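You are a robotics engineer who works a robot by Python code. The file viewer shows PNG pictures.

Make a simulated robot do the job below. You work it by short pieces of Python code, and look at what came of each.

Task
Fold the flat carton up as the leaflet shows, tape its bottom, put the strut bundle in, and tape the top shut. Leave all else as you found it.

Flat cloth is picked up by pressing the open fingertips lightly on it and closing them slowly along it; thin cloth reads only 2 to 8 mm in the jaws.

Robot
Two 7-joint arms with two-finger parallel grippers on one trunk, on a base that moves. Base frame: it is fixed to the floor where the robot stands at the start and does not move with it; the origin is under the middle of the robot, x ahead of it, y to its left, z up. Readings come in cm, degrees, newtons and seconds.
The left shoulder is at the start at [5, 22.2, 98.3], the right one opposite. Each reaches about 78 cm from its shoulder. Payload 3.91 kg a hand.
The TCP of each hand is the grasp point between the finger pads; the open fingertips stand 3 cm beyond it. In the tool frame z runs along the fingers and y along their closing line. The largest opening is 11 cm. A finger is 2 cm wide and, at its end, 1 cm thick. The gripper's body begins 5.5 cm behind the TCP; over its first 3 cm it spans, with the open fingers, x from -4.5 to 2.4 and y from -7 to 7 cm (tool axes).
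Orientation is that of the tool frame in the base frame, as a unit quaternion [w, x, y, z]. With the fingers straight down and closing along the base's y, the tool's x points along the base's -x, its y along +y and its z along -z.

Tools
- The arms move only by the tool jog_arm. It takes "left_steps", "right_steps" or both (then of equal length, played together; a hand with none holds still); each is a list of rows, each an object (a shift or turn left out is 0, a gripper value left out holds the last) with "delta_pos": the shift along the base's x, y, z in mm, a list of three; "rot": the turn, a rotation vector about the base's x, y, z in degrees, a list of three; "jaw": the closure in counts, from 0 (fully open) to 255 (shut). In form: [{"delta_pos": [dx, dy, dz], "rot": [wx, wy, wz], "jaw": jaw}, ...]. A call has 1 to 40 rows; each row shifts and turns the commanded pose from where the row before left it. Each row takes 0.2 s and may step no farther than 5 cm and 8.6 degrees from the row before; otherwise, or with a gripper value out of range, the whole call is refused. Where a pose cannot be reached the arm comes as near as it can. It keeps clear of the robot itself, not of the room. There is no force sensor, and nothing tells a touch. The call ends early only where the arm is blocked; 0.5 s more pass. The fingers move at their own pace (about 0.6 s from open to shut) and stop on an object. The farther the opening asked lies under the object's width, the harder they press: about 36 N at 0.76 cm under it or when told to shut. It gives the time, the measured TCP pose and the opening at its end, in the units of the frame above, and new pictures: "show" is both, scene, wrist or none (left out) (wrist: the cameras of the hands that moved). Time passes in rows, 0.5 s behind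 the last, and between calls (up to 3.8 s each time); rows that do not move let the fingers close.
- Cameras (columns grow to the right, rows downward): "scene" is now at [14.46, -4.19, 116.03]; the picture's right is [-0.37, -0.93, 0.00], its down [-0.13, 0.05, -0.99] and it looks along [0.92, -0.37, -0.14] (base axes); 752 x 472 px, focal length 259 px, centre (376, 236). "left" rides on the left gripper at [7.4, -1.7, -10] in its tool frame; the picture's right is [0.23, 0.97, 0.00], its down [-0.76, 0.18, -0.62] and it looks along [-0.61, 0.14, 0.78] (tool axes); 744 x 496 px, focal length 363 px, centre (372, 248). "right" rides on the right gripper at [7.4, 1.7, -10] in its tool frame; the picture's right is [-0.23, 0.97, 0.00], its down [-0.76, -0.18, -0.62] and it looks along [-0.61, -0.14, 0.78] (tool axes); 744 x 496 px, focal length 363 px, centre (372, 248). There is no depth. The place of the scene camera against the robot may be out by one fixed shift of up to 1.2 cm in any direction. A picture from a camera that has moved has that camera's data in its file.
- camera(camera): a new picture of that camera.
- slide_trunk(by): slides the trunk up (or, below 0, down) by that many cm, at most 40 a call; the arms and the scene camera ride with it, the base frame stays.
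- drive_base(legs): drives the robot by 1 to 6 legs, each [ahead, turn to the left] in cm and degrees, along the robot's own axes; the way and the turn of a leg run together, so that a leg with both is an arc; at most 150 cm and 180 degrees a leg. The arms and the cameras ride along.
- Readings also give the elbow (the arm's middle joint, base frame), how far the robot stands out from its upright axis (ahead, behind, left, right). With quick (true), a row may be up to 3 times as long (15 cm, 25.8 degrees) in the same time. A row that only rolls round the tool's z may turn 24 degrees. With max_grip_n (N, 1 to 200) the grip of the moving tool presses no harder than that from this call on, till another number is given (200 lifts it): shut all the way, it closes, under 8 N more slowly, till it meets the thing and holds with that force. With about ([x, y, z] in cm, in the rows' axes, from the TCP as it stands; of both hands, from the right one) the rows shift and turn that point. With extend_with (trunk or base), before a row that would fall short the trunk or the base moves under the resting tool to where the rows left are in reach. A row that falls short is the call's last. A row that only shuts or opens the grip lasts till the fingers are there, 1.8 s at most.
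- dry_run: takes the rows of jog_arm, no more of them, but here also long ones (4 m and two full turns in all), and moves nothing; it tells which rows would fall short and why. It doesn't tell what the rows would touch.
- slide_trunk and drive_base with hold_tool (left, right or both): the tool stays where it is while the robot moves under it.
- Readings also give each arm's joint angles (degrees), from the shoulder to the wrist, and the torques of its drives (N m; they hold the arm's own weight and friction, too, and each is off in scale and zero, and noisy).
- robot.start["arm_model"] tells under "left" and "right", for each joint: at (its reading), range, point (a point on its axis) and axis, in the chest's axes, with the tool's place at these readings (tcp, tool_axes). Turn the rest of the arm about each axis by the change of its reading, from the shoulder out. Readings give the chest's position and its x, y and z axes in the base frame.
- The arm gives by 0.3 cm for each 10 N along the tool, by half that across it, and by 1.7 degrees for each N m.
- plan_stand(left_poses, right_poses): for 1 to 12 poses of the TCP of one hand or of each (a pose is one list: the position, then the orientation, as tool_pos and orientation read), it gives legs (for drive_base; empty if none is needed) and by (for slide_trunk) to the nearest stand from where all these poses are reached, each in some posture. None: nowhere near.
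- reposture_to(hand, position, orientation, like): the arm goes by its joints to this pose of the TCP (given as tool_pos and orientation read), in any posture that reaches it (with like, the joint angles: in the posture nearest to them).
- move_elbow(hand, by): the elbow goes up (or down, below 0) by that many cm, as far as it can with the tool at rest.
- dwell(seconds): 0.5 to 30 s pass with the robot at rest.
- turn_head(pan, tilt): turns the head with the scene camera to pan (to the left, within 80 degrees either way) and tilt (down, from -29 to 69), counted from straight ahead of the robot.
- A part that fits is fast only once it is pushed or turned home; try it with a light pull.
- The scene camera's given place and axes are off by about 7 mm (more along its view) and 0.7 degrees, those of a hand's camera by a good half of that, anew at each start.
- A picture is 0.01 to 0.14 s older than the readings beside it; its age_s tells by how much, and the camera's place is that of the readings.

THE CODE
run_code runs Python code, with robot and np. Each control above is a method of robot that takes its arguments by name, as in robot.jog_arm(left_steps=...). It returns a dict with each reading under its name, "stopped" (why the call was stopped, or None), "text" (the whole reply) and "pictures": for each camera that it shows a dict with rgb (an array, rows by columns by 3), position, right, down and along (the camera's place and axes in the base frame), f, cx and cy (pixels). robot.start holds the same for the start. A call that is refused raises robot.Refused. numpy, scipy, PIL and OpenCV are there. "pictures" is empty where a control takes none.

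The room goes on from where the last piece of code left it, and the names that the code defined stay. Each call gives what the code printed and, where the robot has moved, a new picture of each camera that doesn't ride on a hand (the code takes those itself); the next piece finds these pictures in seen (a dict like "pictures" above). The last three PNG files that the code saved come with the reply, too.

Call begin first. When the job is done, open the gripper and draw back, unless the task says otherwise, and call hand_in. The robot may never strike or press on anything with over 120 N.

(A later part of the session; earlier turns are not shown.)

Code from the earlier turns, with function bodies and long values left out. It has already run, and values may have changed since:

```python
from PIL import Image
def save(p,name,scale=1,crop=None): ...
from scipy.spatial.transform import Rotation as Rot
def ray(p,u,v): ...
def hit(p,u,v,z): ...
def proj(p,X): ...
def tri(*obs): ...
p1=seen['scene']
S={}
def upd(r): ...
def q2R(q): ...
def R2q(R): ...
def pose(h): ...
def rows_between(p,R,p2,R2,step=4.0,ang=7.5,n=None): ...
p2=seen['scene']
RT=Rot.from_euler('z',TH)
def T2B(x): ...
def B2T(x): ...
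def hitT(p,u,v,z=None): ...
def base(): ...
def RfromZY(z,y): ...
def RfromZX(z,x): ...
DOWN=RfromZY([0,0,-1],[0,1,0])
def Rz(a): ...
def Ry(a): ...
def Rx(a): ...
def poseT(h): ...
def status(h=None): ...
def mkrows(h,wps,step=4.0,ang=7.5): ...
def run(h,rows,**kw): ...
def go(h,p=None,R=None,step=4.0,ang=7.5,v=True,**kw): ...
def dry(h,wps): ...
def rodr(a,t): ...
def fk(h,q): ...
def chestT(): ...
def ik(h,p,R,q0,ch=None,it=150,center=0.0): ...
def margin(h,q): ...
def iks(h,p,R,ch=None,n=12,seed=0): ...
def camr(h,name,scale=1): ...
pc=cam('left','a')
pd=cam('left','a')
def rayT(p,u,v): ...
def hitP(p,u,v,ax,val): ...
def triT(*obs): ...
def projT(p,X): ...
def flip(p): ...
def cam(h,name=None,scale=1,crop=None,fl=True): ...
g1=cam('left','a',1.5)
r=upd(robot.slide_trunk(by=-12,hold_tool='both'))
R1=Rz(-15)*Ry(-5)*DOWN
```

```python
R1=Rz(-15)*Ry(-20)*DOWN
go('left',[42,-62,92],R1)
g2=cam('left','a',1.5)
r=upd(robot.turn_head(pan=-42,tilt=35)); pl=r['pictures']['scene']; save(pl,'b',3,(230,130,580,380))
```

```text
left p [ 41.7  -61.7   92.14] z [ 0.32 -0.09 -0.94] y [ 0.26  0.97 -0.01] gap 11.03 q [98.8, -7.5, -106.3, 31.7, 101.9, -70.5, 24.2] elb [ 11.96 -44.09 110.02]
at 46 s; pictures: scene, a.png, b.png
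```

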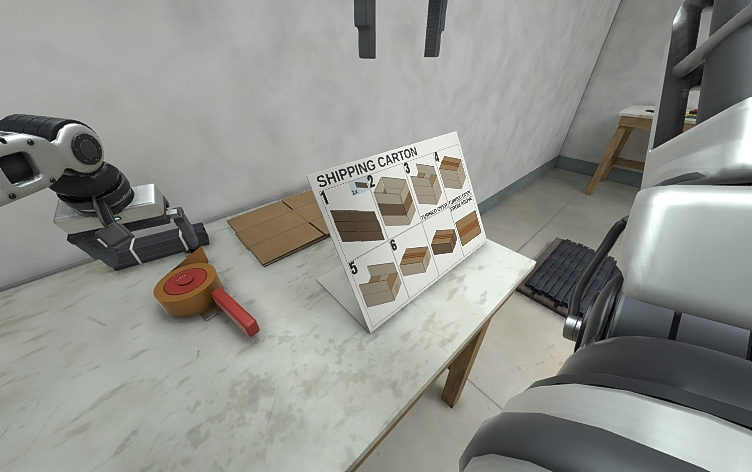

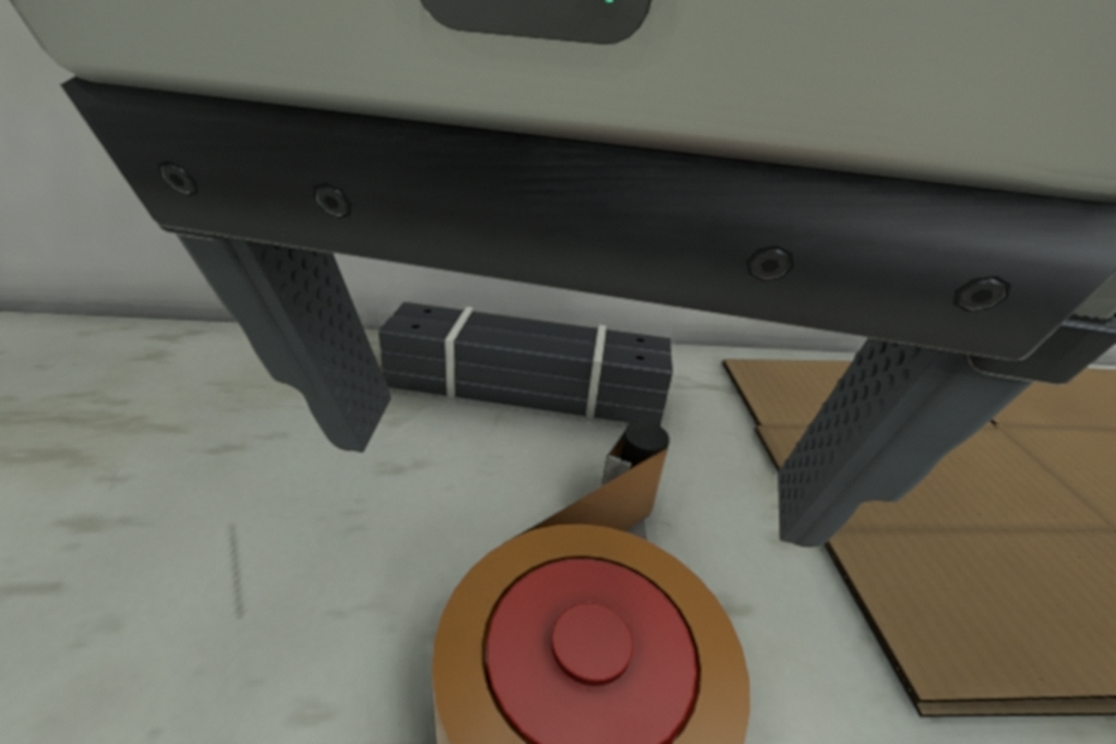

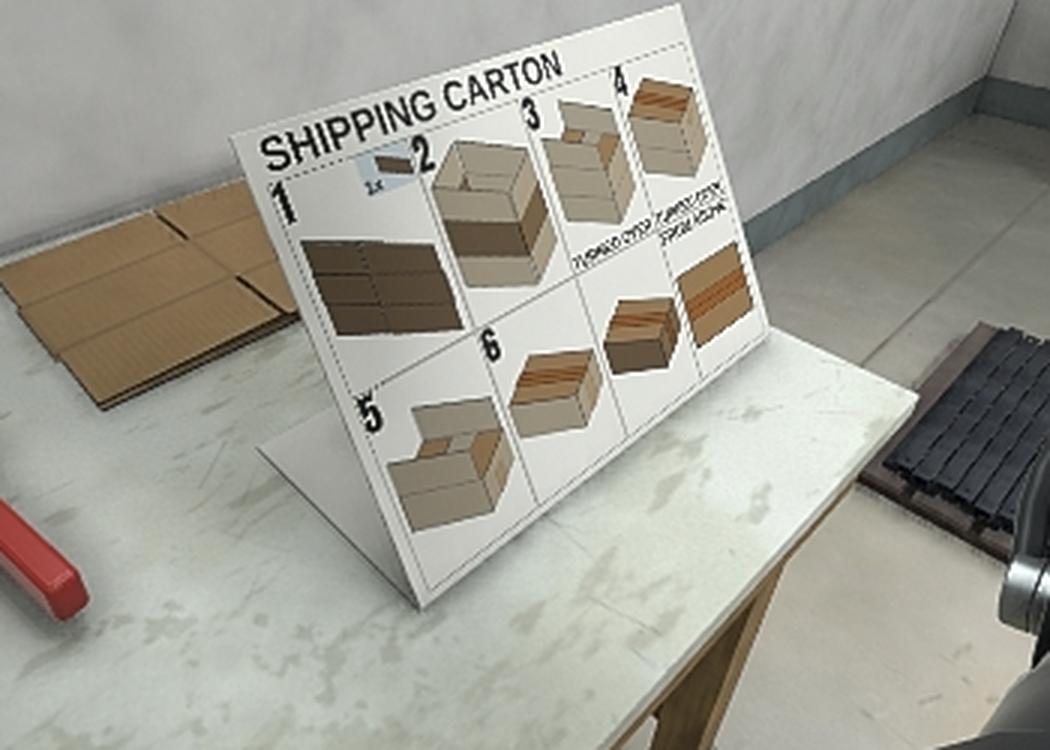

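```python
R1=Ry(-43)*DOWN
r=dry('right',[([6,-108,103],R1)])
if 'every row' in r['text']:
    go('right',[6,-108,103],R1)
    l1=cam('right','a',1.8)
```

```text
every row is in reach
right p [   6.05 -107.53  103.1 ] z [ 0.68 -0.   -0.73] y [-0.    1.   -0.01] gap 10.99 q [-12.6, 55.6, 72.6, 128.2, 82.0, -110.6, 4.9] elb [ -20.24 -108.05   91.18]
at 48 s; pictures: scene, a.png
```

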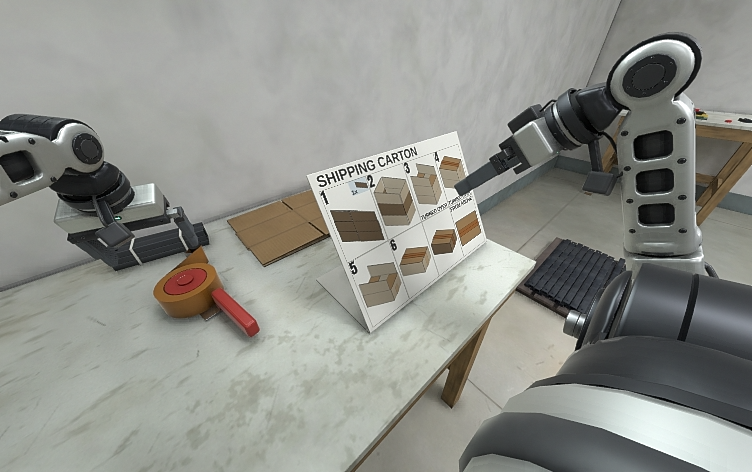

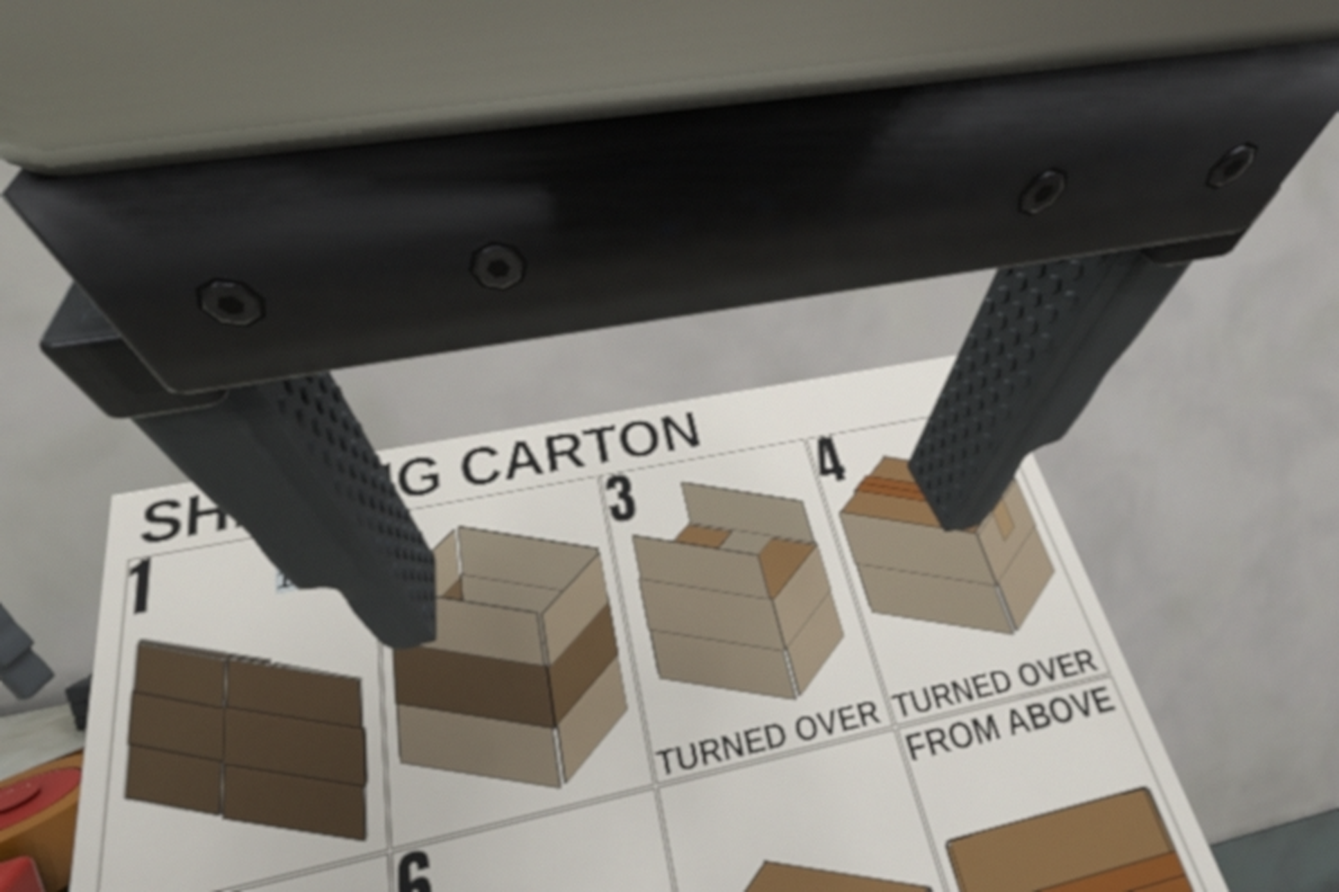

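```python
R1=Rz(-5)*Ry(-28)*DOWN
r=dry('right',[([7,-110,96],R1)])
if 'every row' in r['text']:
    go('right',[7,-110,96],R1)
    l2=cam('right','a',1.8)
```

```text
every row is in reach
right p [   6.96 -110.47   95.84] z [ 0.47 -0.04 -0.88] y [0.09 1.   0.  ] gap 10.99 q [-31.8, 58.9, 69.5, 122.0, 77.9, -102.9, 6.7] elb [ -24.04 -109.     94.19]
at 49 s; pictures: scene, a.png
```

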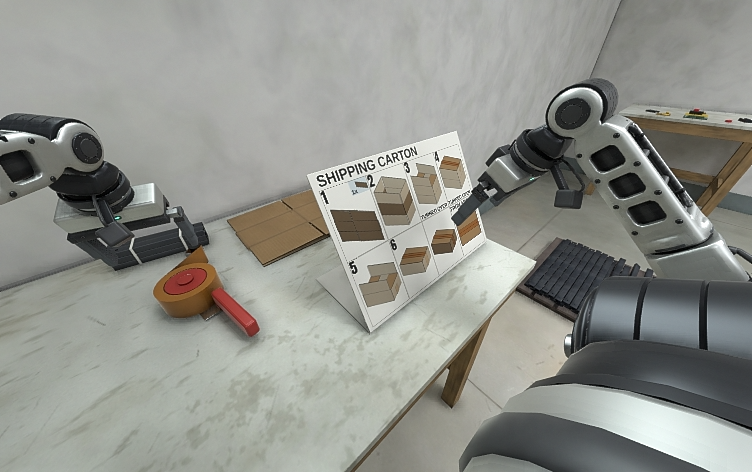

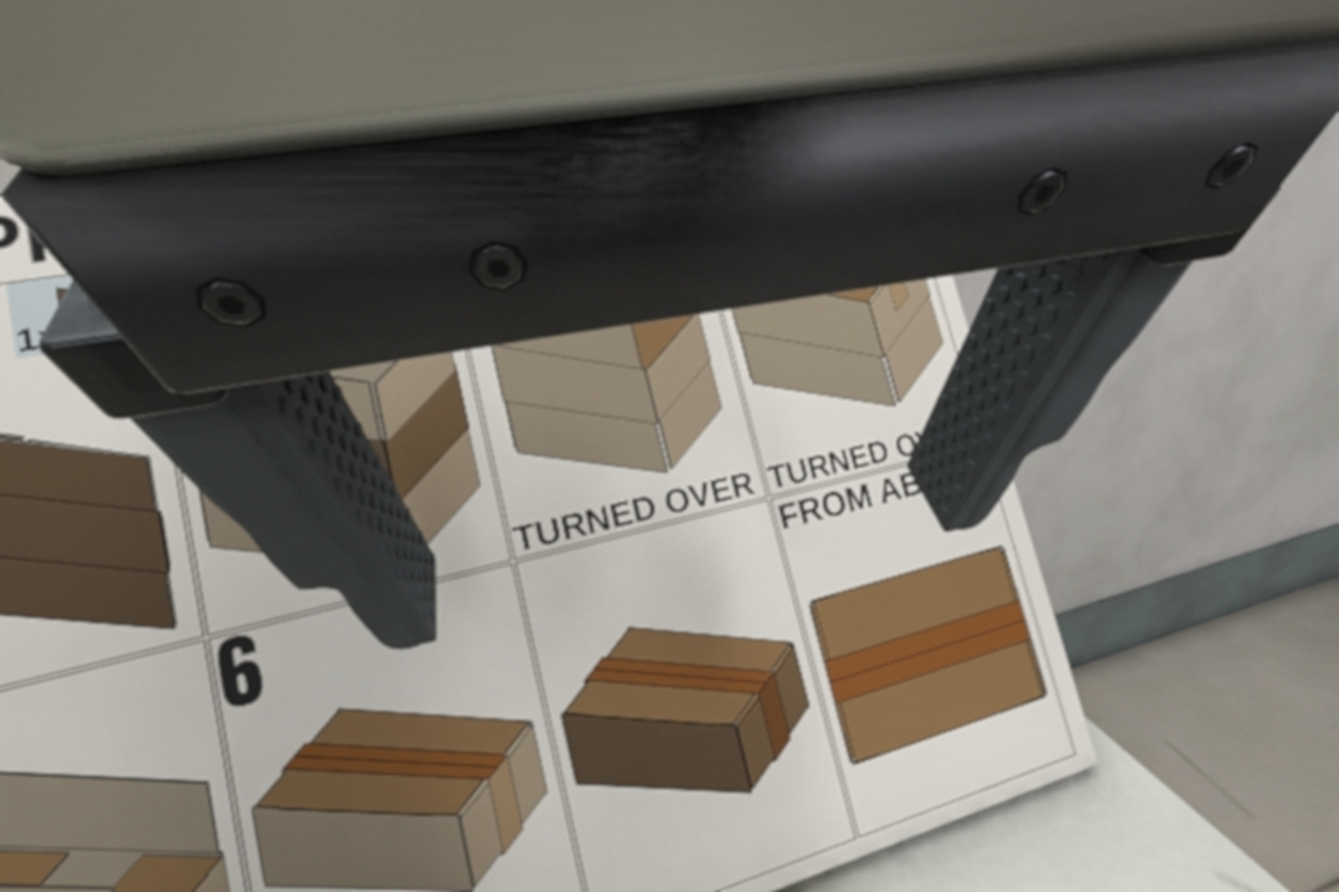

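```python
go('right',[-2,-105,100],Ry(-10)*DOWN)
r=upd(robot.turn_head(pan=-20,tilt=30)); p3=r['pictures']['scene']
r=upd(robot.slide_trunk(by=14,hold_tool='right'))
status()
p4=cam('scene','a',5,(290,170,490,290))
```

```text
right p [  -2.32 -105.04  100.14] z [ 0.17  0.   -0.99] y [0. 1. 0.] gap 10.99 q [-67.3, 63.4, 107.0, 129.5, 104.6, -115.5, 15.4] elb [ -28.29 -110.02  101.84]
left p [ 41.75 -61.96 106.1 ] z [ 0.32 -0.09 -0.94] y [ 0.26  0.97 -0.  ] gap 11.03 q [99.4, -7.6, -108.4, 32.0, 103.8, -69.7, 24.3] elb [ 11.59 -43.87 124.32]
right p [  -2.24 -105.    100.09] z [ 0.17  0.   -0.99] y [0. 1. 0.] gap 10.99 q [-66.0, 49.0, 74.8, 136.3, 80.5, -93.6, 6.3] elb [ -33.72 -106.44  112.18]
at 55 s; pictures: scene, a.png
```

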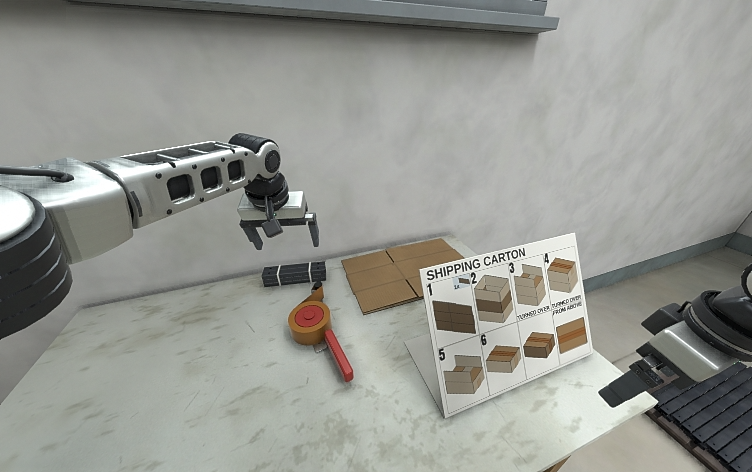

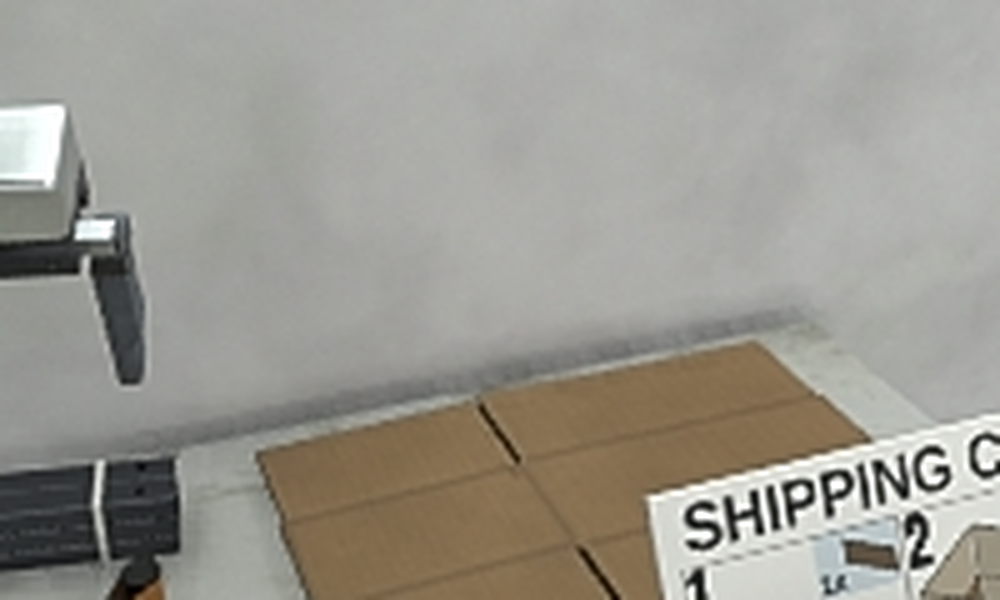

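```python
for nm,uv in [('farL',(341.4,260.4)),('farslot',(386,250.4)),('farR',(441.6,238.2)),('creaseL',(346.2,274.6)),('creaseM',(394,262.8)),('creaseR',(454,249)),('near creaseM',(406,279.6)),('nearL',(363,312)),('tablecorner',(453,234))]:
    print(nm,hitT(p4,*uv,77.4))
s=1.5
for nm,a,b in [('knob',(642,490),(592,643)),('roller',(671,368),(646,438)),('carton nearL top',(852,532),(917,700)),('carton nearL bot',(854,542),(921,714)),('bundle topL',(464,291),(380,329)),('bundle topR',(689,320),(670,372)),('bundle botL',(467,332),(386,387)),('crease',(755,358),(756,427))]:
    print(nm,triT((g1,a[0]/s,a[1]/s),(g2,b[0]/s,b[1]/s)))
save(g2,'a',6,(350,260,470,370)); save(g2,'b',6,(580,420,700,496))
```

```text
farL [ 70.81 -79.04  77.4 ]
farslot [ 71.42 -97.25  77.4 ]
farR [  72.1  -123.19   77.4 ]
creaseL [ 61.98 -78.62  77.4 ]
creaseM [ 62.67 -96.9   77.4 ]
creaseR [  63.05 -123.18   77.4 ]
near creaseM [ 52.48 -96.86  77.4 ]
nearL [ 43.64 -78.9   77.4 ]
tablecorner [  73.53 -129.91   77.4 ]
knob (array([ 41.06, -63.53,  82.99]), [array([1.5, 0.7]), array([-2.6, -1.4])])
roller (array([ 60.77, -70.33,  75.33]), [array([0.1, 1.1]), array([-0.2, -1.4])])
carton nearL top (array([ 41.72, -77.3 ,  77.99]), [array([-0.8,  0.6]), array([ 1.3, -0.9])])
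carton nearL bot (array([ 41.56, -77.71,  77.19]), [array([-0.5,  0.4]), array([ 0.8, -0.5])])
bundle topL (array([ 65.74, -51.42,  80.15]), [array([-0.1,  0.3]), array([ 0.1, -0.3])])
bundle topR (array([ 62.9 , -71.7 ,  79.36]), [array([ 0.4, -0. ]), array([-0.6,  0.1])])
bundle botL (array([ 66.07, -51.35,  75.17]), [array([-0.2,  1.4]), array([ 0.3, -1.7])])
crease (array([ 57.05, -75.79,  79.51]), [array([0.2, 1.2]), array([-0.3, -1.5])])
at 55 s; pictures: a.png, b.png
```

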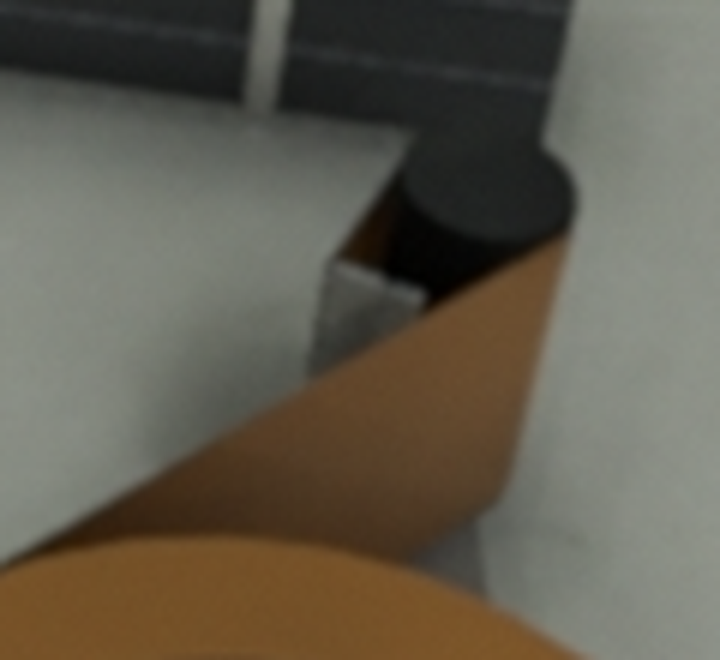

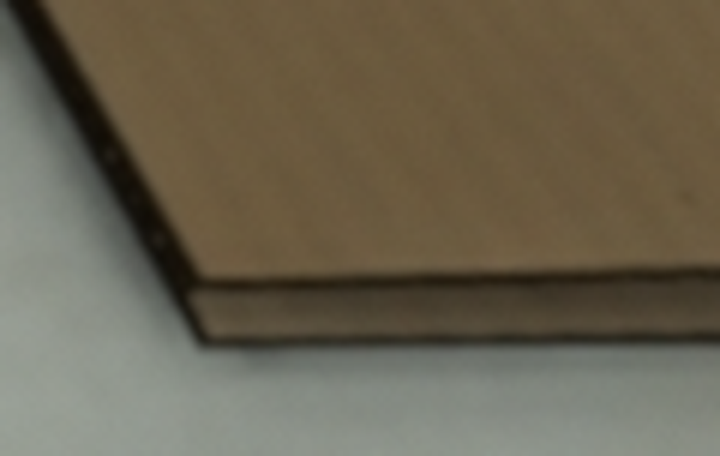

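```python
def stand(h,poses):
    r=robot.plan_stand(**{h+'_poses':[list(T2B(p))+R2q(RT*R) for p,R in poses]})
    x,y,hd=S['robot x, y, heading']; 
    if r.get('legs') is None: print(r['text']); return
    for a,t in r['legs']:
        hm=np.radians(hd+t/2); x+=a*np.cos(hm); y+=a*np.sin(hm); hd+=t
    print(h,B2T([x,y,0])[:2],hd-6.3,S['chest position'][2]+r['by'])
for h in('left','right'):
    for t in (0,15,30): stand(h,[([66,-62,81],Ry(-t)*Rz(90)*DOWN)])
    stand(h,[([72,-62,81],Rz(90)*DOWN)])
# apron
print(triT((p1,150,316),(p2,143,361)),triT((p1,144,297),(p2,136,351)))
print(hitP(p1,400,321,0,3),hitP(p1,400,321,0,5),hitP(p1,400,296,0,0),hitP(p1,400,299,0,0))
print(hitT(p1,233,449,0),hitT(p1,550,457,0))
Image.fromarray(pd['rgb']).rotate(180).crop((240,170,520,496)).resize((840,978),Image.LANCZOS).save('a.png')
```

```text
legs: None
by: None
legs: None
by: None
legs: None
by: None
legs: None
by: None
legs: None
by: None
legs: None
by: None
legs: None
by: None
legs: None
by: None
(array([ 0.79, -2.84, 67.26]), [array([-0.8, -0. ]), array([ 0.9, -0.1])]) (array([-0.31, -5.34, 74.01]), [array([1.2, 0.1]), array([-1.3,  0.2])])
[  3.   -65.75  64.67] [  5.   -65.95  62.8 ] [  0.   -65.16  74.98] [  0.   -65.19  74.12]
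[ 4.54 -6.2   0.  ] [   4.32 -122.86    0.  ]
at 55 s; pictures: scene, a.png
```

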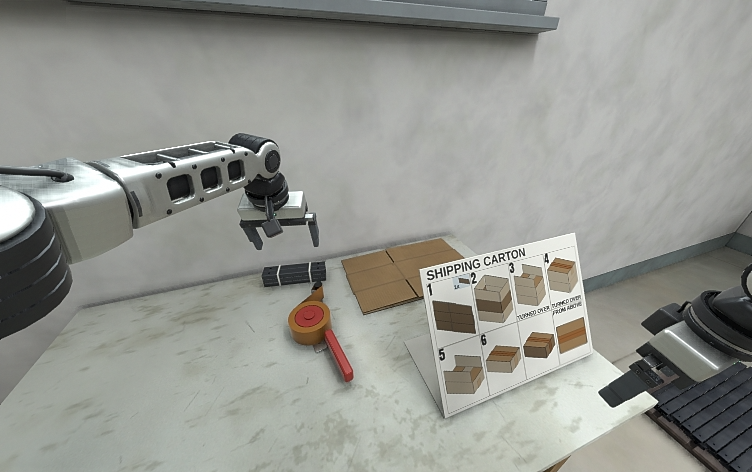

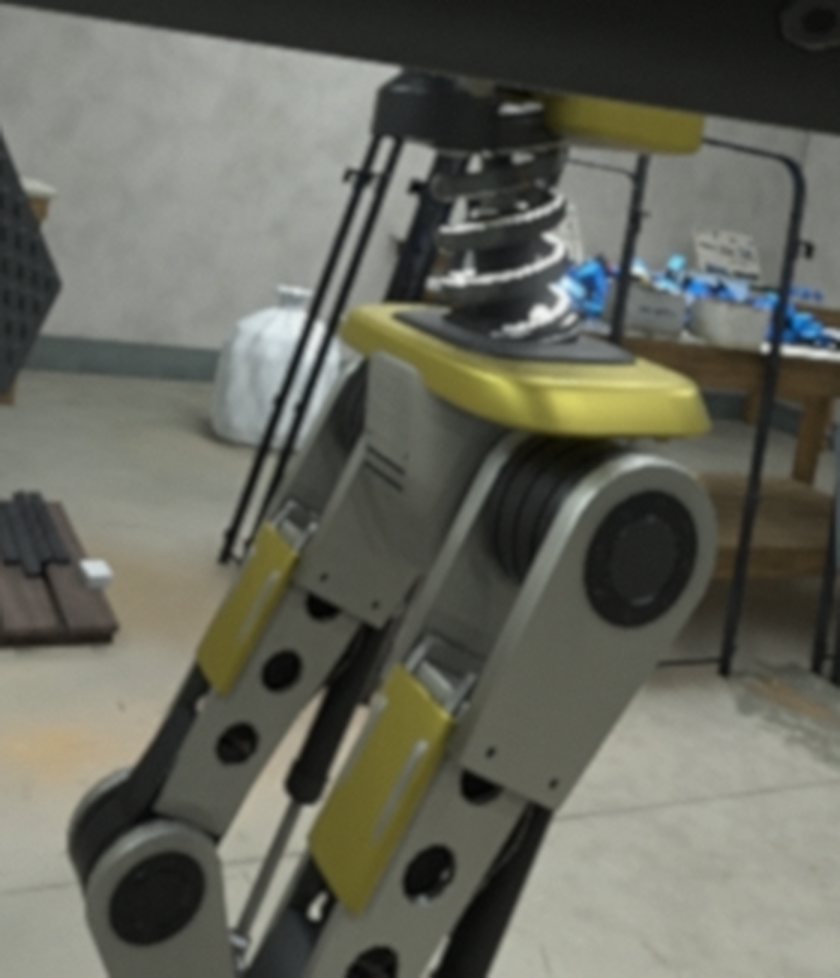

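```python
for h in('left','right'):
    for X in (45,50,55,60):
        stand(h,[([X,-62,81],DOWN)])
    for t in (20,30,45,60): 
        print(t,end=' ');stand(h,[([66,-62,81],Ry(-t)*DOWN)])
```

```text
left [-22.62 -60.15] -60.099999999999994 100.25
left [-22.62 -60.15] -60.099999999999994 100.25
left [-22.63 -67.65] -60.099999999999994 100.25
legs: None
by: None
20 legs: None
by: None
30 legs: None
by: None
45 left [-22.62 -60.15] -60.099999999999994 100.25
60 left [-22.62 -60.15] -60.099999999999994 90.25
right [-22.62 -60.15] 59.900000000000006 100.25
right [-22.62 -60.15] 59.900000000000006 100.25
right [-22.62 -60.15] 59.900000000000006 100.25
legs: None
by: None
20 legs: None
by: None
30 legs: None
by: None
45 right [-22.62 -60.15] 59.900000000000006 100.25
60 right [-22.62 -60.15] 59.900000000000006 90.25
at 55 s; pictures: scene
```

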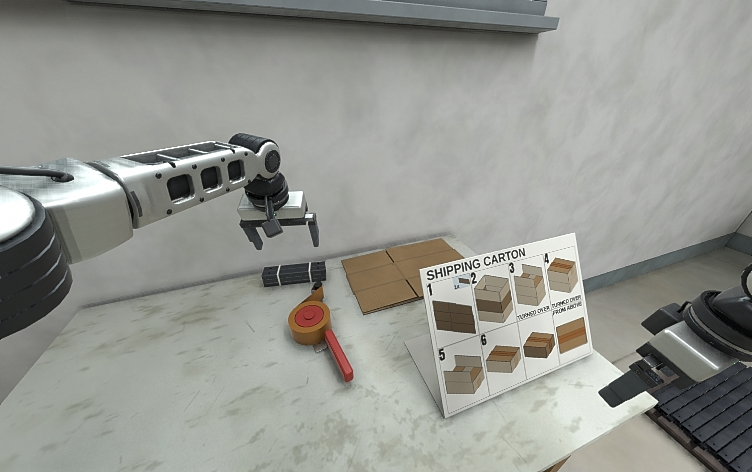

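```python
r=upd(robot.turn_head(pan=0,tilt=38))
go('right',[3,-95,114],Ry(-25)*DOWN)
go('left',[30,-52,110],Rz(-15)*Ry(-5)*DOWN)
r=upd(robot.slide_trunk(by=-16));base();status()
robot.dwell(seconds=0.5); g3=cam('left','a',1.5)
go('left',[27,-72,94],Rz(10)*Ry(-5)*DOWN)
robot.dwell(seconds=0.5); g4=cam('left','b',1.5)
```

```text
right p [  0.78 -99.89 107.62] z [ 0.31  0.   -0.95] y [-0.  1.  0.] gap 10.99 q [-51.3, 57.5, 80.9, 143.8, 90.7, -103.8, 22.2] elb [ -28.24 -108.55  111.02]
left p [ 29.94 -51.9  109.8 ] z [ 0.09 -0.03 -1.  ] y [ 0.27  0.96 -0.  ] gap 11.03 q [112.3, 20.1, -108.2, 77.2, 109.4, -81.0, 37.9] elb [  9.57 -29.59 130.19]
base T [-22.62 -60.15] head -0.1 chest z 104.2
left p [ 30.04 -52.02  93.8 ] z [ 0.08 -0.03 -1.  ] y [ 0.27  0.96 -0.  ] gap 11.03 q [112.6, 19.8, -109.2, 77.0, 110.2, -80.4, 37.5] elb [  9.5  -29.73 114.52]
right p [  0.77 -99.87  91.86] z [ 0.31  0.   -0.95] y [-0.  1.  0.] gap 10.99 q [-51.1, 57.4, 80.8, 143.7, 90.6, -103.8, 22.0] elb [ -28.32 -108.87   94.94]
left p [ 26.83 -72.09  94.1 ] z [ 0.09  0.02 -1.  ] y [-0.18  0.98  0.  ] gap 11.03 q [110.2, -16.7, -107.9, 46.7, 115.5, -85.5, 70.0] elb [  9.11 -48.56 113.54]
at 64 s; pictures: scene, a.png, b.png
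```

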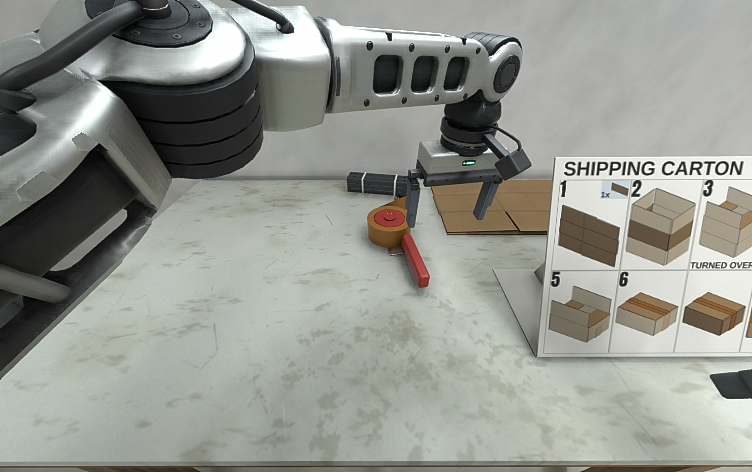

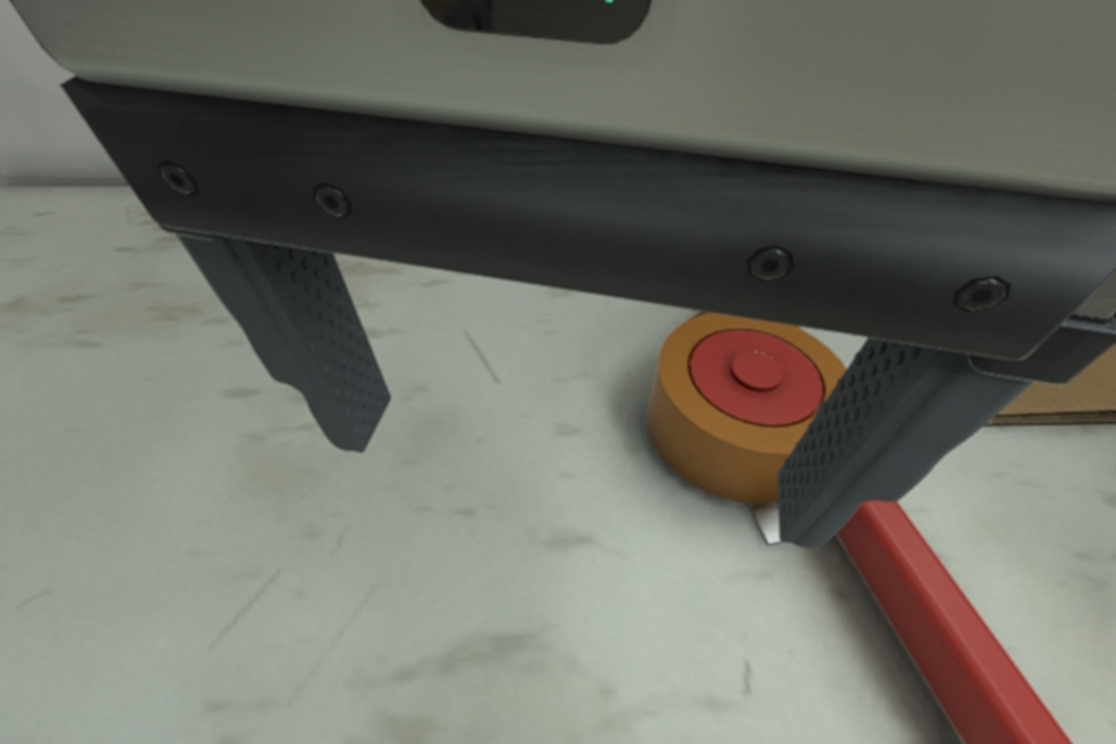

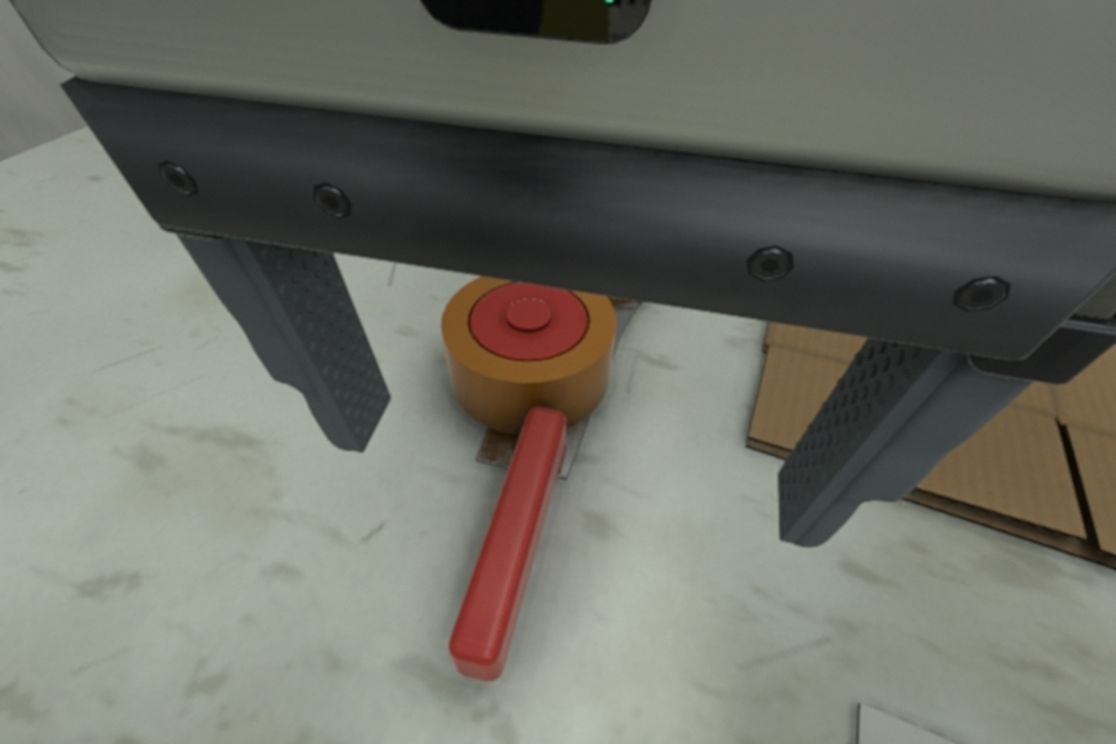

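```python
def run(h,rows,**kw):
    for i in range(0,len(rows),40):
        r=upd(robot.jog_arm(**{h+'_steps':rows[i:i+40]},**kw))
        extra=[l for l in r['text'].split('\n') if not any(l.startswith(k) for k in S) ]
        if extra: print('NOTE',extra)
        if r['stopped'] or any('short' in e for e in extra): print('STOPPED',r['stopped']);break
    return r
p5=seen['scene']
def o(p,u,v,s=1.5): return (p,u/s,v/s)
print('knob',triT(o(g3,757,369),o(g4,528,313),o(g1,642,490),o(g2,592,643)))
print('handle front top',triT(o(g1,728,596),o(g4,546,410)))
print('plate corner',triT(o(g1,648,671),o(g4,476,461),o(g3,768,544)))
print('handle rear top',triT(o(g4,476,655),(p5,423,276.5)))
print('carton corner',triT(o(g4,747,445),o(g1,854,542),o(g2,921,714)))
print('carton corner top',triT(o(g4,749,437),o(g1,852,532),o(g2,917,700)))
print('scratch',triT(o(g3,500,383),o(g1,406,490),o(g2,241,617),o(g4,391,287)))
for z in (80.5,81):
    print([hitT(g4,u/1.5,v/1.5,z) for u,v in [(529,409),(565,414),(450,651),(501,660)]])
print([hitT(g4,u/1.5,v/1.5,82) for u,v in [(442,325),(616,325),(528,382)]])
```

```text
knob (array([ 42.08, -63.83,  81.66]), [array([0.9, 0.5]), array([-1.1,  1.2]), array([0.8, 0.9]), array([-1.5, -5.5])])
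handle front top (array([ 36.62, -67.55,  80.27]), [array([ 0.1, -1. ]), array([-0.5,  0.7])])
plate corner (array([ 34.71, -63.81,  75.85]), [array([0.7, 0.9]), array([-0. , -0.2]), array([-0.7, -0.6])])
handle rear top (array([ 24.47, -69.66,  81.03]), [array([ -5.9, -11.9]), array([3.3, 2.3])])
carton corner (array([ 42.25, -78.61,  76.05]), [array([-1.1,  0.9]), array([0.7, 0.8]), array([-0.4, -3.2])])
carton corner top (array([ 42.71, -78.59,  76.34]), [array([-1. ,  0.5]), array([0.7, 1.6]), array([-0.5, -3.9])])
scratch (array([ 46.8 , -49.06,  75.68]), [array([0. , 0.2]), array([0.9, 0.9]), array([-0.1, -3.4]), array([-0.7,  0.6])])
[array([ 36.22, -66.75,  80.5 ]), array([ 36.7 , -68.69,  80.5 ]), array([ 23.88, -69.16,  80.5 ]), array([ 24.39, -71.13,  80.5 ])]
[array([ 35.85, -66.94,  81.  ]), array([ 36.32, -68.83,  81.  ]), array([ 23.78, -69.29,  81.  ]), array([ 24.27, -71.23,  81.  ])]
[array([ 38.85, -59.88,  82.  ]), array([ 43.07, -69.27,  82.  ]), array([ 36.78, -66.46,  82.  ])]
at 64 s; pictures: none, as the robot has not moved
```

```python
def settle(t=0.5): return upd(robot.dwell(seconds=t))
def jaw(h,val,n=1,**kw):
    r=upd(robot.jog_arm(**{h+'_steps':[{'jaw':int(val)}]*n},**kw)); return S[h+'_finger_gap']
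def J(gap): return int(np.clip(round(255*(1-gap/11.0)),0,255))
def rel(h,d,n=None,rot=None,**kw):
    d=RT.apply(np.array(d,float)); rv=RT.apply(np.array(rot,float)) if rot is not None else np.zeros(3)
    if n is None: n=max(1,int(np.ceil(max(np.linalg.norm(d)/2,np.linalg.norm(rv)/5))))
    return run(h,[{'delta_pos':[float(x) for x in d*10/n],'rot':[float(x) for x in rv/n]}]*n,**kw)
def force(h):
    # wrench estimate from torque (raw), table axes
    x,M,pts,axs=fk(h,S[h+'_joint angles']); c,Rc=chestT()
    Jv=np.cross(axs,x-pts)/100
    return Jv@Rc.T, np.array(S[h+'_joint torques'])
settle();jaw('left',255)
go('left',[22,-48,84],DOWN); settle(); status('left')
go('left',[22,-48,80.2],DOWN); settle(); status('left')
for i in range(8):
    rel('left',[0,0,-0.25]); settle(); p,_=poseT('left'); print(round(80.2-0.25*(i+1),2),p,S['left_joint torques'])
    if p[2]-(80.2-0.25*(i+1))>0.3: break
rel('left',[0,0,4]); settle(); status('left')
```

```text
left p [ 22.1  -48.13  84.02] z [-0.   -0.01 -1.  ] y [ 0.    1.   -0.01] gap 0.01 q [110.3, 30.4, -118.5, 100.3, 105.1, -69.7, 62.6] elb [  8.11 -24.32 112.08]
left p [ 22.07 -48.13  84.01] z [-0. -0. -1.] y [ 0.  1. -0.] gap 0.01 q [110.3, 30.2, -118.6, 100.3, 105.1, -69.9, 63.0] elb [  8.04 -24.75 112.58]
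left p [ 22.14 -48.01  80.18] z [-0. -0. -1.] y [ 0.  1. -0.] gap 0.01 q [105.9, 29.6, -120.3, 99.5, 101.1, -66.4, 63.9] elb [  8.95 -25.   110.38]
left p [ 22.15 -48.01  80.19] z [-0. -0. -1.] y [ 0.  1. -0.] gap 0.01 q [105.9, 29.6, -120.3, 99.6, 101.1, -66.3, 64.0] elb [  8.95 -25.   110.38]
79.95 [ 22.2  -48.01  79.84] [14.7, 0.89, 6.82, -0.01, -0.06, -0.08, -0.14]
79.7 [ 22.18 -47.92  79.64] [14.11, 0.53, 6.91, -0.2, -0.04, -0.07, -0.13]
79.45 [ 22.13 -47.99  79.32] [14.38, 0.99, 6.37, 0.38, -0.04, 0.0, -0.15]
79.2 [ 22.04 -47.9   79.23] [14.38, 0.84, 6.59, -0.16, 0.0, -0.04, -0.13]
78.95 [ 22.16 -47.85  78.93] [12.74, 0.66, 5.88, 0.11, -0.17, 0.14, -0.14]
78.7 [ 22.15 -47.85  78.93] [11.02, 1.23, 4.47, 0.3, -0.03, -0.13, -0.19]
78.45 [ 22.15 -47.85  78.93] [9.73, 0.52, 3.76, 0.51, -0.14, -0.02, -0.14]
left p [ 22.06 -47.94  82.35] z [-0. -0. -1.] y [-0.  1. -0.] gap 0.01 q [108.2, 30.4, -119.2, 100.5, 102.8, -68.3, 63.7] elb [  8.74 -24.6  111.29]
at 77 s; pictures: scene
```

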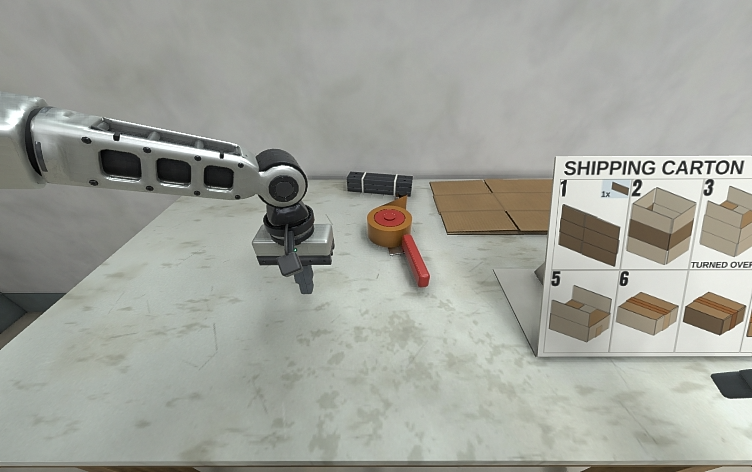

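```python
ZT=75.93
CMD={}
def sync(h=None):
    for hh in ([h] if h else ['left','right']): CMD[hh]=poseT(hh)
sync()
class Halt(Exception): pass
def steps(p,R,p2,R2,n):
    dp=RT.apply(np.array(p2,float)-p); rv=RT.apply((R2*R.inv()).as_rotvec(degrees=True))
    return [{'delta_pos':[float(x) for x in dp*10/n],'rot':[float(x) for x in rv/n]} for _ in range(n)]
def nsteps(p,R,p2,R2,step,ang):
    return max(1,int(np.ceil(max(np.linalg.norm(np.array(p2,float)-p)/step,np.degrees((R2*R.inv()).magnitude())/ang)-1e-9)))
def build(paths,step,ang):
    cur={h:CMD[h] for h in paths}; rows={h:[] for h in paths}
    N=len(next(iter(paths.values())))
    for i in range(N):
        tg={}
        for h in paths:
            w=paths[h][i]; tg[h]=(np.array(w[0],float) if w[0] is not None else cur[h][0], w[1] if len(w)>1 and w[1] is not None else cur[h][1])
        n=max(nsteps(*cur[h],*tg[h],step,ang) for h in paths)
        for h in paths:
            rr=steps(*cur[h],*tg[h],n); w=paths[h][i]
            if len(w)>2 and w[2] is not None: rr[0]['jaw']=int(w[2])
            rows[h]+=rr; cur[h]=tg[h]
    return rows,cur
def notes(r): return [l for l in r['text'].split('\n') if l.strip() and not any(l.startswith(k+':') for k in S)]
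def play(paths,step=3.0,ang=6.0,v=True,check=True,**kw):
    rows,cur=build(paths,step,ang); n=len(next(iter(rows.values())))
    if check and n<=40:
        d=robot.dry_run(**{h+'_steps':rows[h] for h in rows})
        if 'every row is in reach' not in d['text'] or 'short' in d['text']: print(d['text']); raise Halt('dry')
    for i in range(0,n,40):
        r=upd(robot.jog_arm(**{h+'_steps':rows[h][i:i+40] for h in rows},**kw))
        ex=notes(r)
        if ex: print('NOTE',ex)
        if r['stopped'] or any('short' in e for e in ex):
            print('STOPPED',r['stopped']); settle(); 
            for h in paths: sync(h)
            status(); raise Halt('stopped')
    for h in paths: CMD[h]=cur[h]
    if v:
        for h in paths: status(h)
    return r
def go(h,p=None,R=None,jw=None,**kw): return play({h:[(p,R,jw)]},**kw)
def path(h,wps,**kw): return play({h:wps},**kw)
def rel(h,d,rot=None,**kw):
    p,R=CMD[h]; return go(h,p+np.array(d,float),(Rot.from_rotvec(rot,degrees=True)*R if rot is not None else R),**kw)
def dry(h,wps,step=6,ang=12):
    rows,_=build({h:wps},step,ang); r=robot.dry_run(**{h+'_steps':rows[h]}); print(r['text']); return 'short' not in r['text']
def drive(legs,**kw):
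    r=upd(robot.drive_base(legs=legs,**kw)); ex=notes(r)
    if ex or r['stopped']: print('NOTE',ex,r['stopped'])
    settle(); hold=kw.get('hold_tool'); 
    for h in('left','right'): sync(h)
    base(); return r
def trunk(by,**kw):
    r=upd(robot.slide_trunk(by=by,**kw)); ex=notes(r)
    if ex or r['stopped']: print('NOTE',ex,r['stopped'])
    settle(); sync(); base(); return r
def head(pan,tilt,name=None,scale=1,crop=None):
    r=upd(robot.turn_head(pan=pan,tilt=tilt)); p=cam('scene',name,scale,crop); return p
GUN_R=Rz(11.4)*DOWN; GUN_P=np.array([31.6,-68.6,79.4])
go('left',[28,-60,92],GUN_R,J(6.5))
go('left',GUN_P+[0,0,8]); settle()
g5=cam('left','a',1.5)
```

```text
left p [ 28.01 -60.    91.91] z [-0.  0. -1.] y [-0.19  0.98  0.  ] gap 6.49 q [110.1, 5.9, -109.4, 68.2, 115.1, -82.6, 68.6] elb [ 10.87 -36.95 113.81]
left p [ 31.46 -68.31  87.11] z [ 0.  0. -1.] y [-0.2   0.98  0.  ] gap 6.49 q [98.8, -17.3, -110.5, 32.0, 113.9, -85.4, 58.4] elb [ 10.33 -48.78 107.85]
at 81 s; pictures: scene, a.png
```

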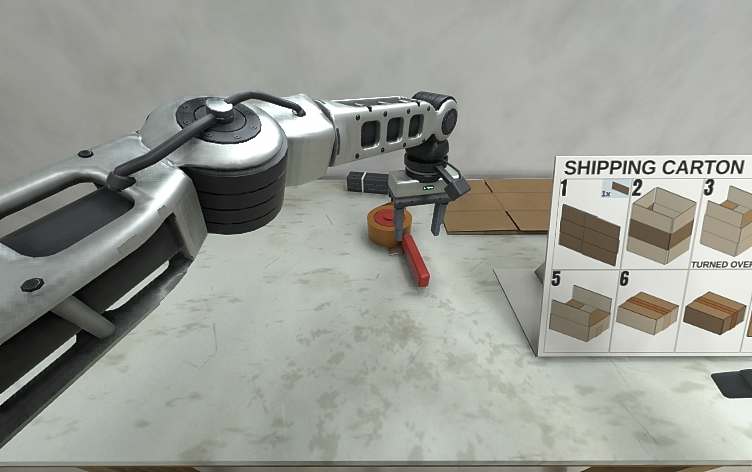

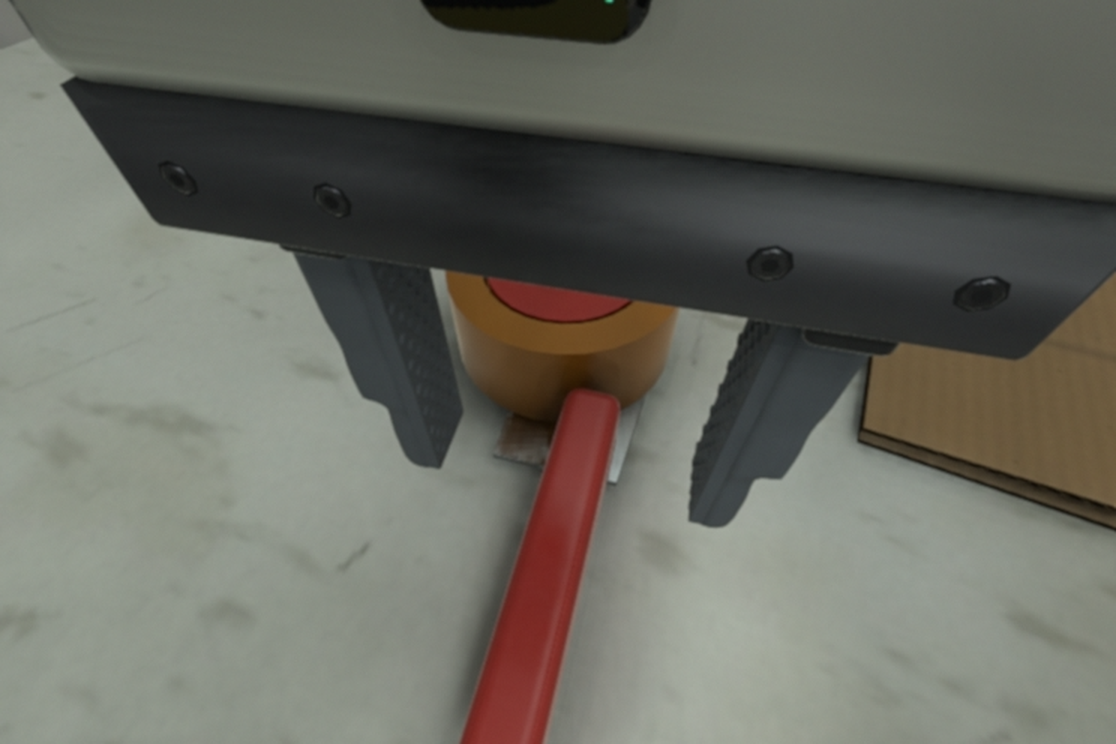

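```python
print(triT(o(g1,728,596),o(g4,546,410),o(g5,594,392)), hitT(g5,508/1.5,740/1.5,80.2))
go('left',GUN_P,step=2); settle(); status('left')
print(jaw('left',255)); settle(); status('left')
GUN_HOME=CMD['left']
g6=cam('left','a',1.5)
rel('left',[0,0,6],step=2); settle()
g7=cam('left','b',1.5)
```

```text
(array([ 36.63, -67.54,  80.31]), [array([ 0.1, -1.3]), array([-0.6,  0.4]), array([-0.1,  0.8])]) [ 25.28 -69.77  80.2 ]
left p [ 31.56 -68.61  79.21] z [ 0.  0. -1.] y [-0.2   0.98  0.  ] gap 6.49 q [89.2, -18.8, -111.9, 28.7, 108.7, -79.1, 57.6] elb [ 10.26 -49.71 103.34]
left p [ 31.57 -68.61  79.26] z [ 0.  0. -1.] y [-0.2   0.98  0.  ] gap 6.49 q [89.3, -18.8, -111.9, 28.8, 108.7, -79.1, 57.7] elb [ 10.13 -49.15 103.14]
2.19
left p [ 31.42 -68.57  79.32] z [ 0.  0. -1.] y [-0.2   0.98  0.  ] gap 2.19 q [89.3, -18.8, -111.9, 28.8, 108.7, -79.1, 57.5] elb [ 10.24 -49.47 103.06]
left p [ 31.51 -68.54  85.39] z [-0.01 -0.   -1.  ] y [-0.2   0.98  0.  ] gap 2.19 q [97.7, -17.5, -112.5, 31.8, 115.5, -83.9, 58.1] elb [ 10.09 -48.73 106.91]
at 85 s; pictures: scene, a.png, b.png
```

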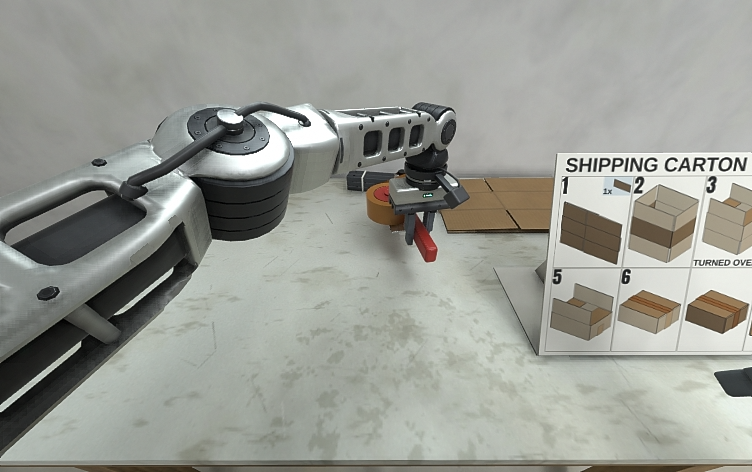

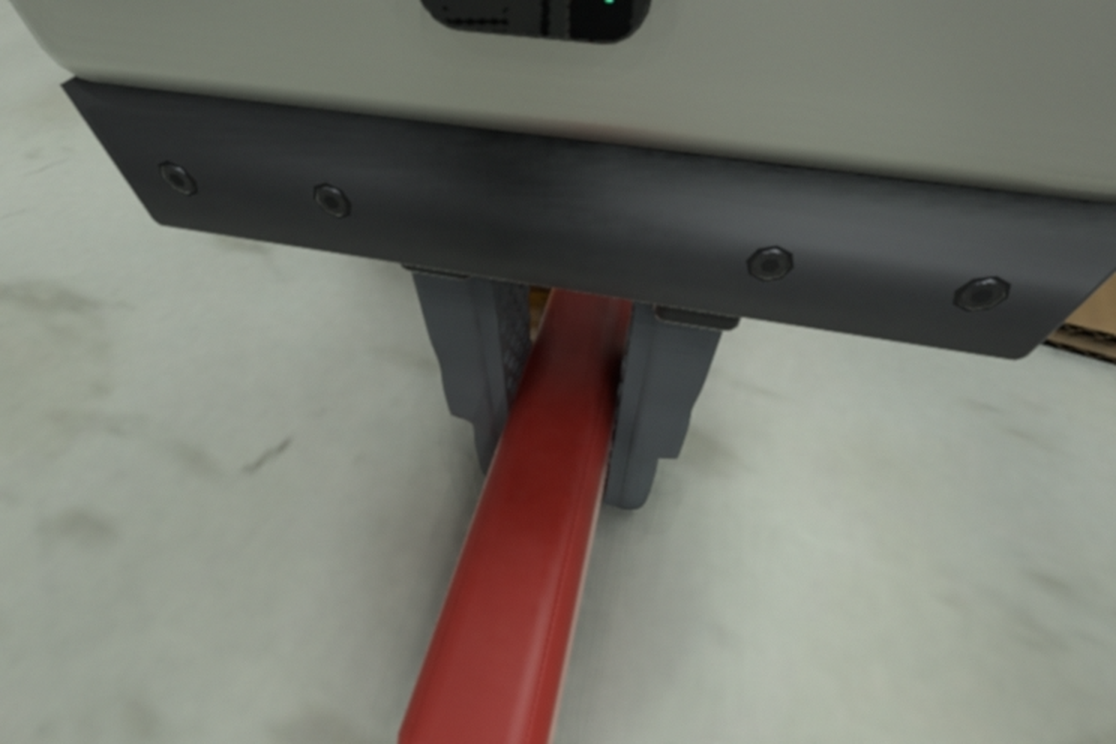

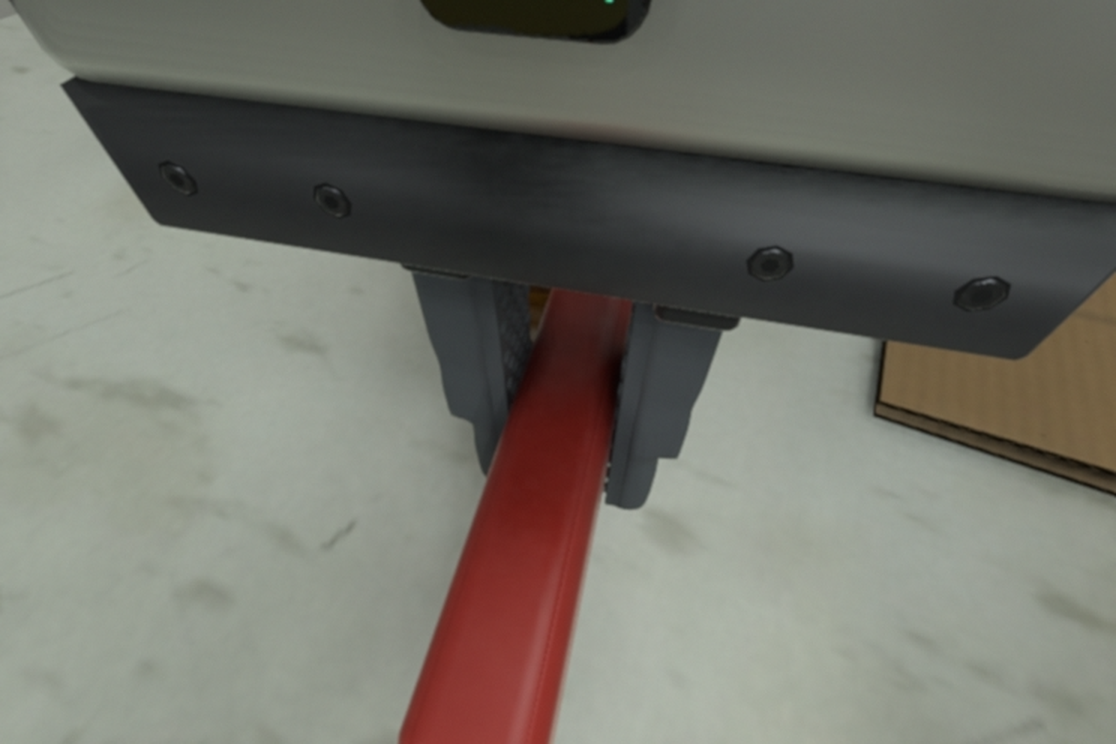

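```python
FWD=Ry(-90)*DOWN
go('left',[26,-48,98],Ry(-20)*DOWN)
R1=Rx(90)*FWD
if dry('left',[([26,-42,104],R1)]):
    go('left',[26,-42,104],R1); settle()
s1=head(0,25,'a',4,(260,160,500,330))
```

```text
left p [ 25.72 -47.98  97.83] z [ 0.34  0.01 -0.94] y [-0.  1.  0.] gap 2.19 q [127.2, 32.3, -115.0, 103.1, 101.0, -72.2, 66.3] elb [  4.33 -23.8  119.18]
every row is in reach
left p [ 25.9  -42.04 104.  ] z [1. 0. 0.] y [-0.  0.  1.] gap 2.19 q [123.4, 51.2, -126.6, 138.6, 3.2, -80.5, 21.5] elb [ -0.03 -15.76 113.99]
at 94 s; pictures: scene, a.png
```

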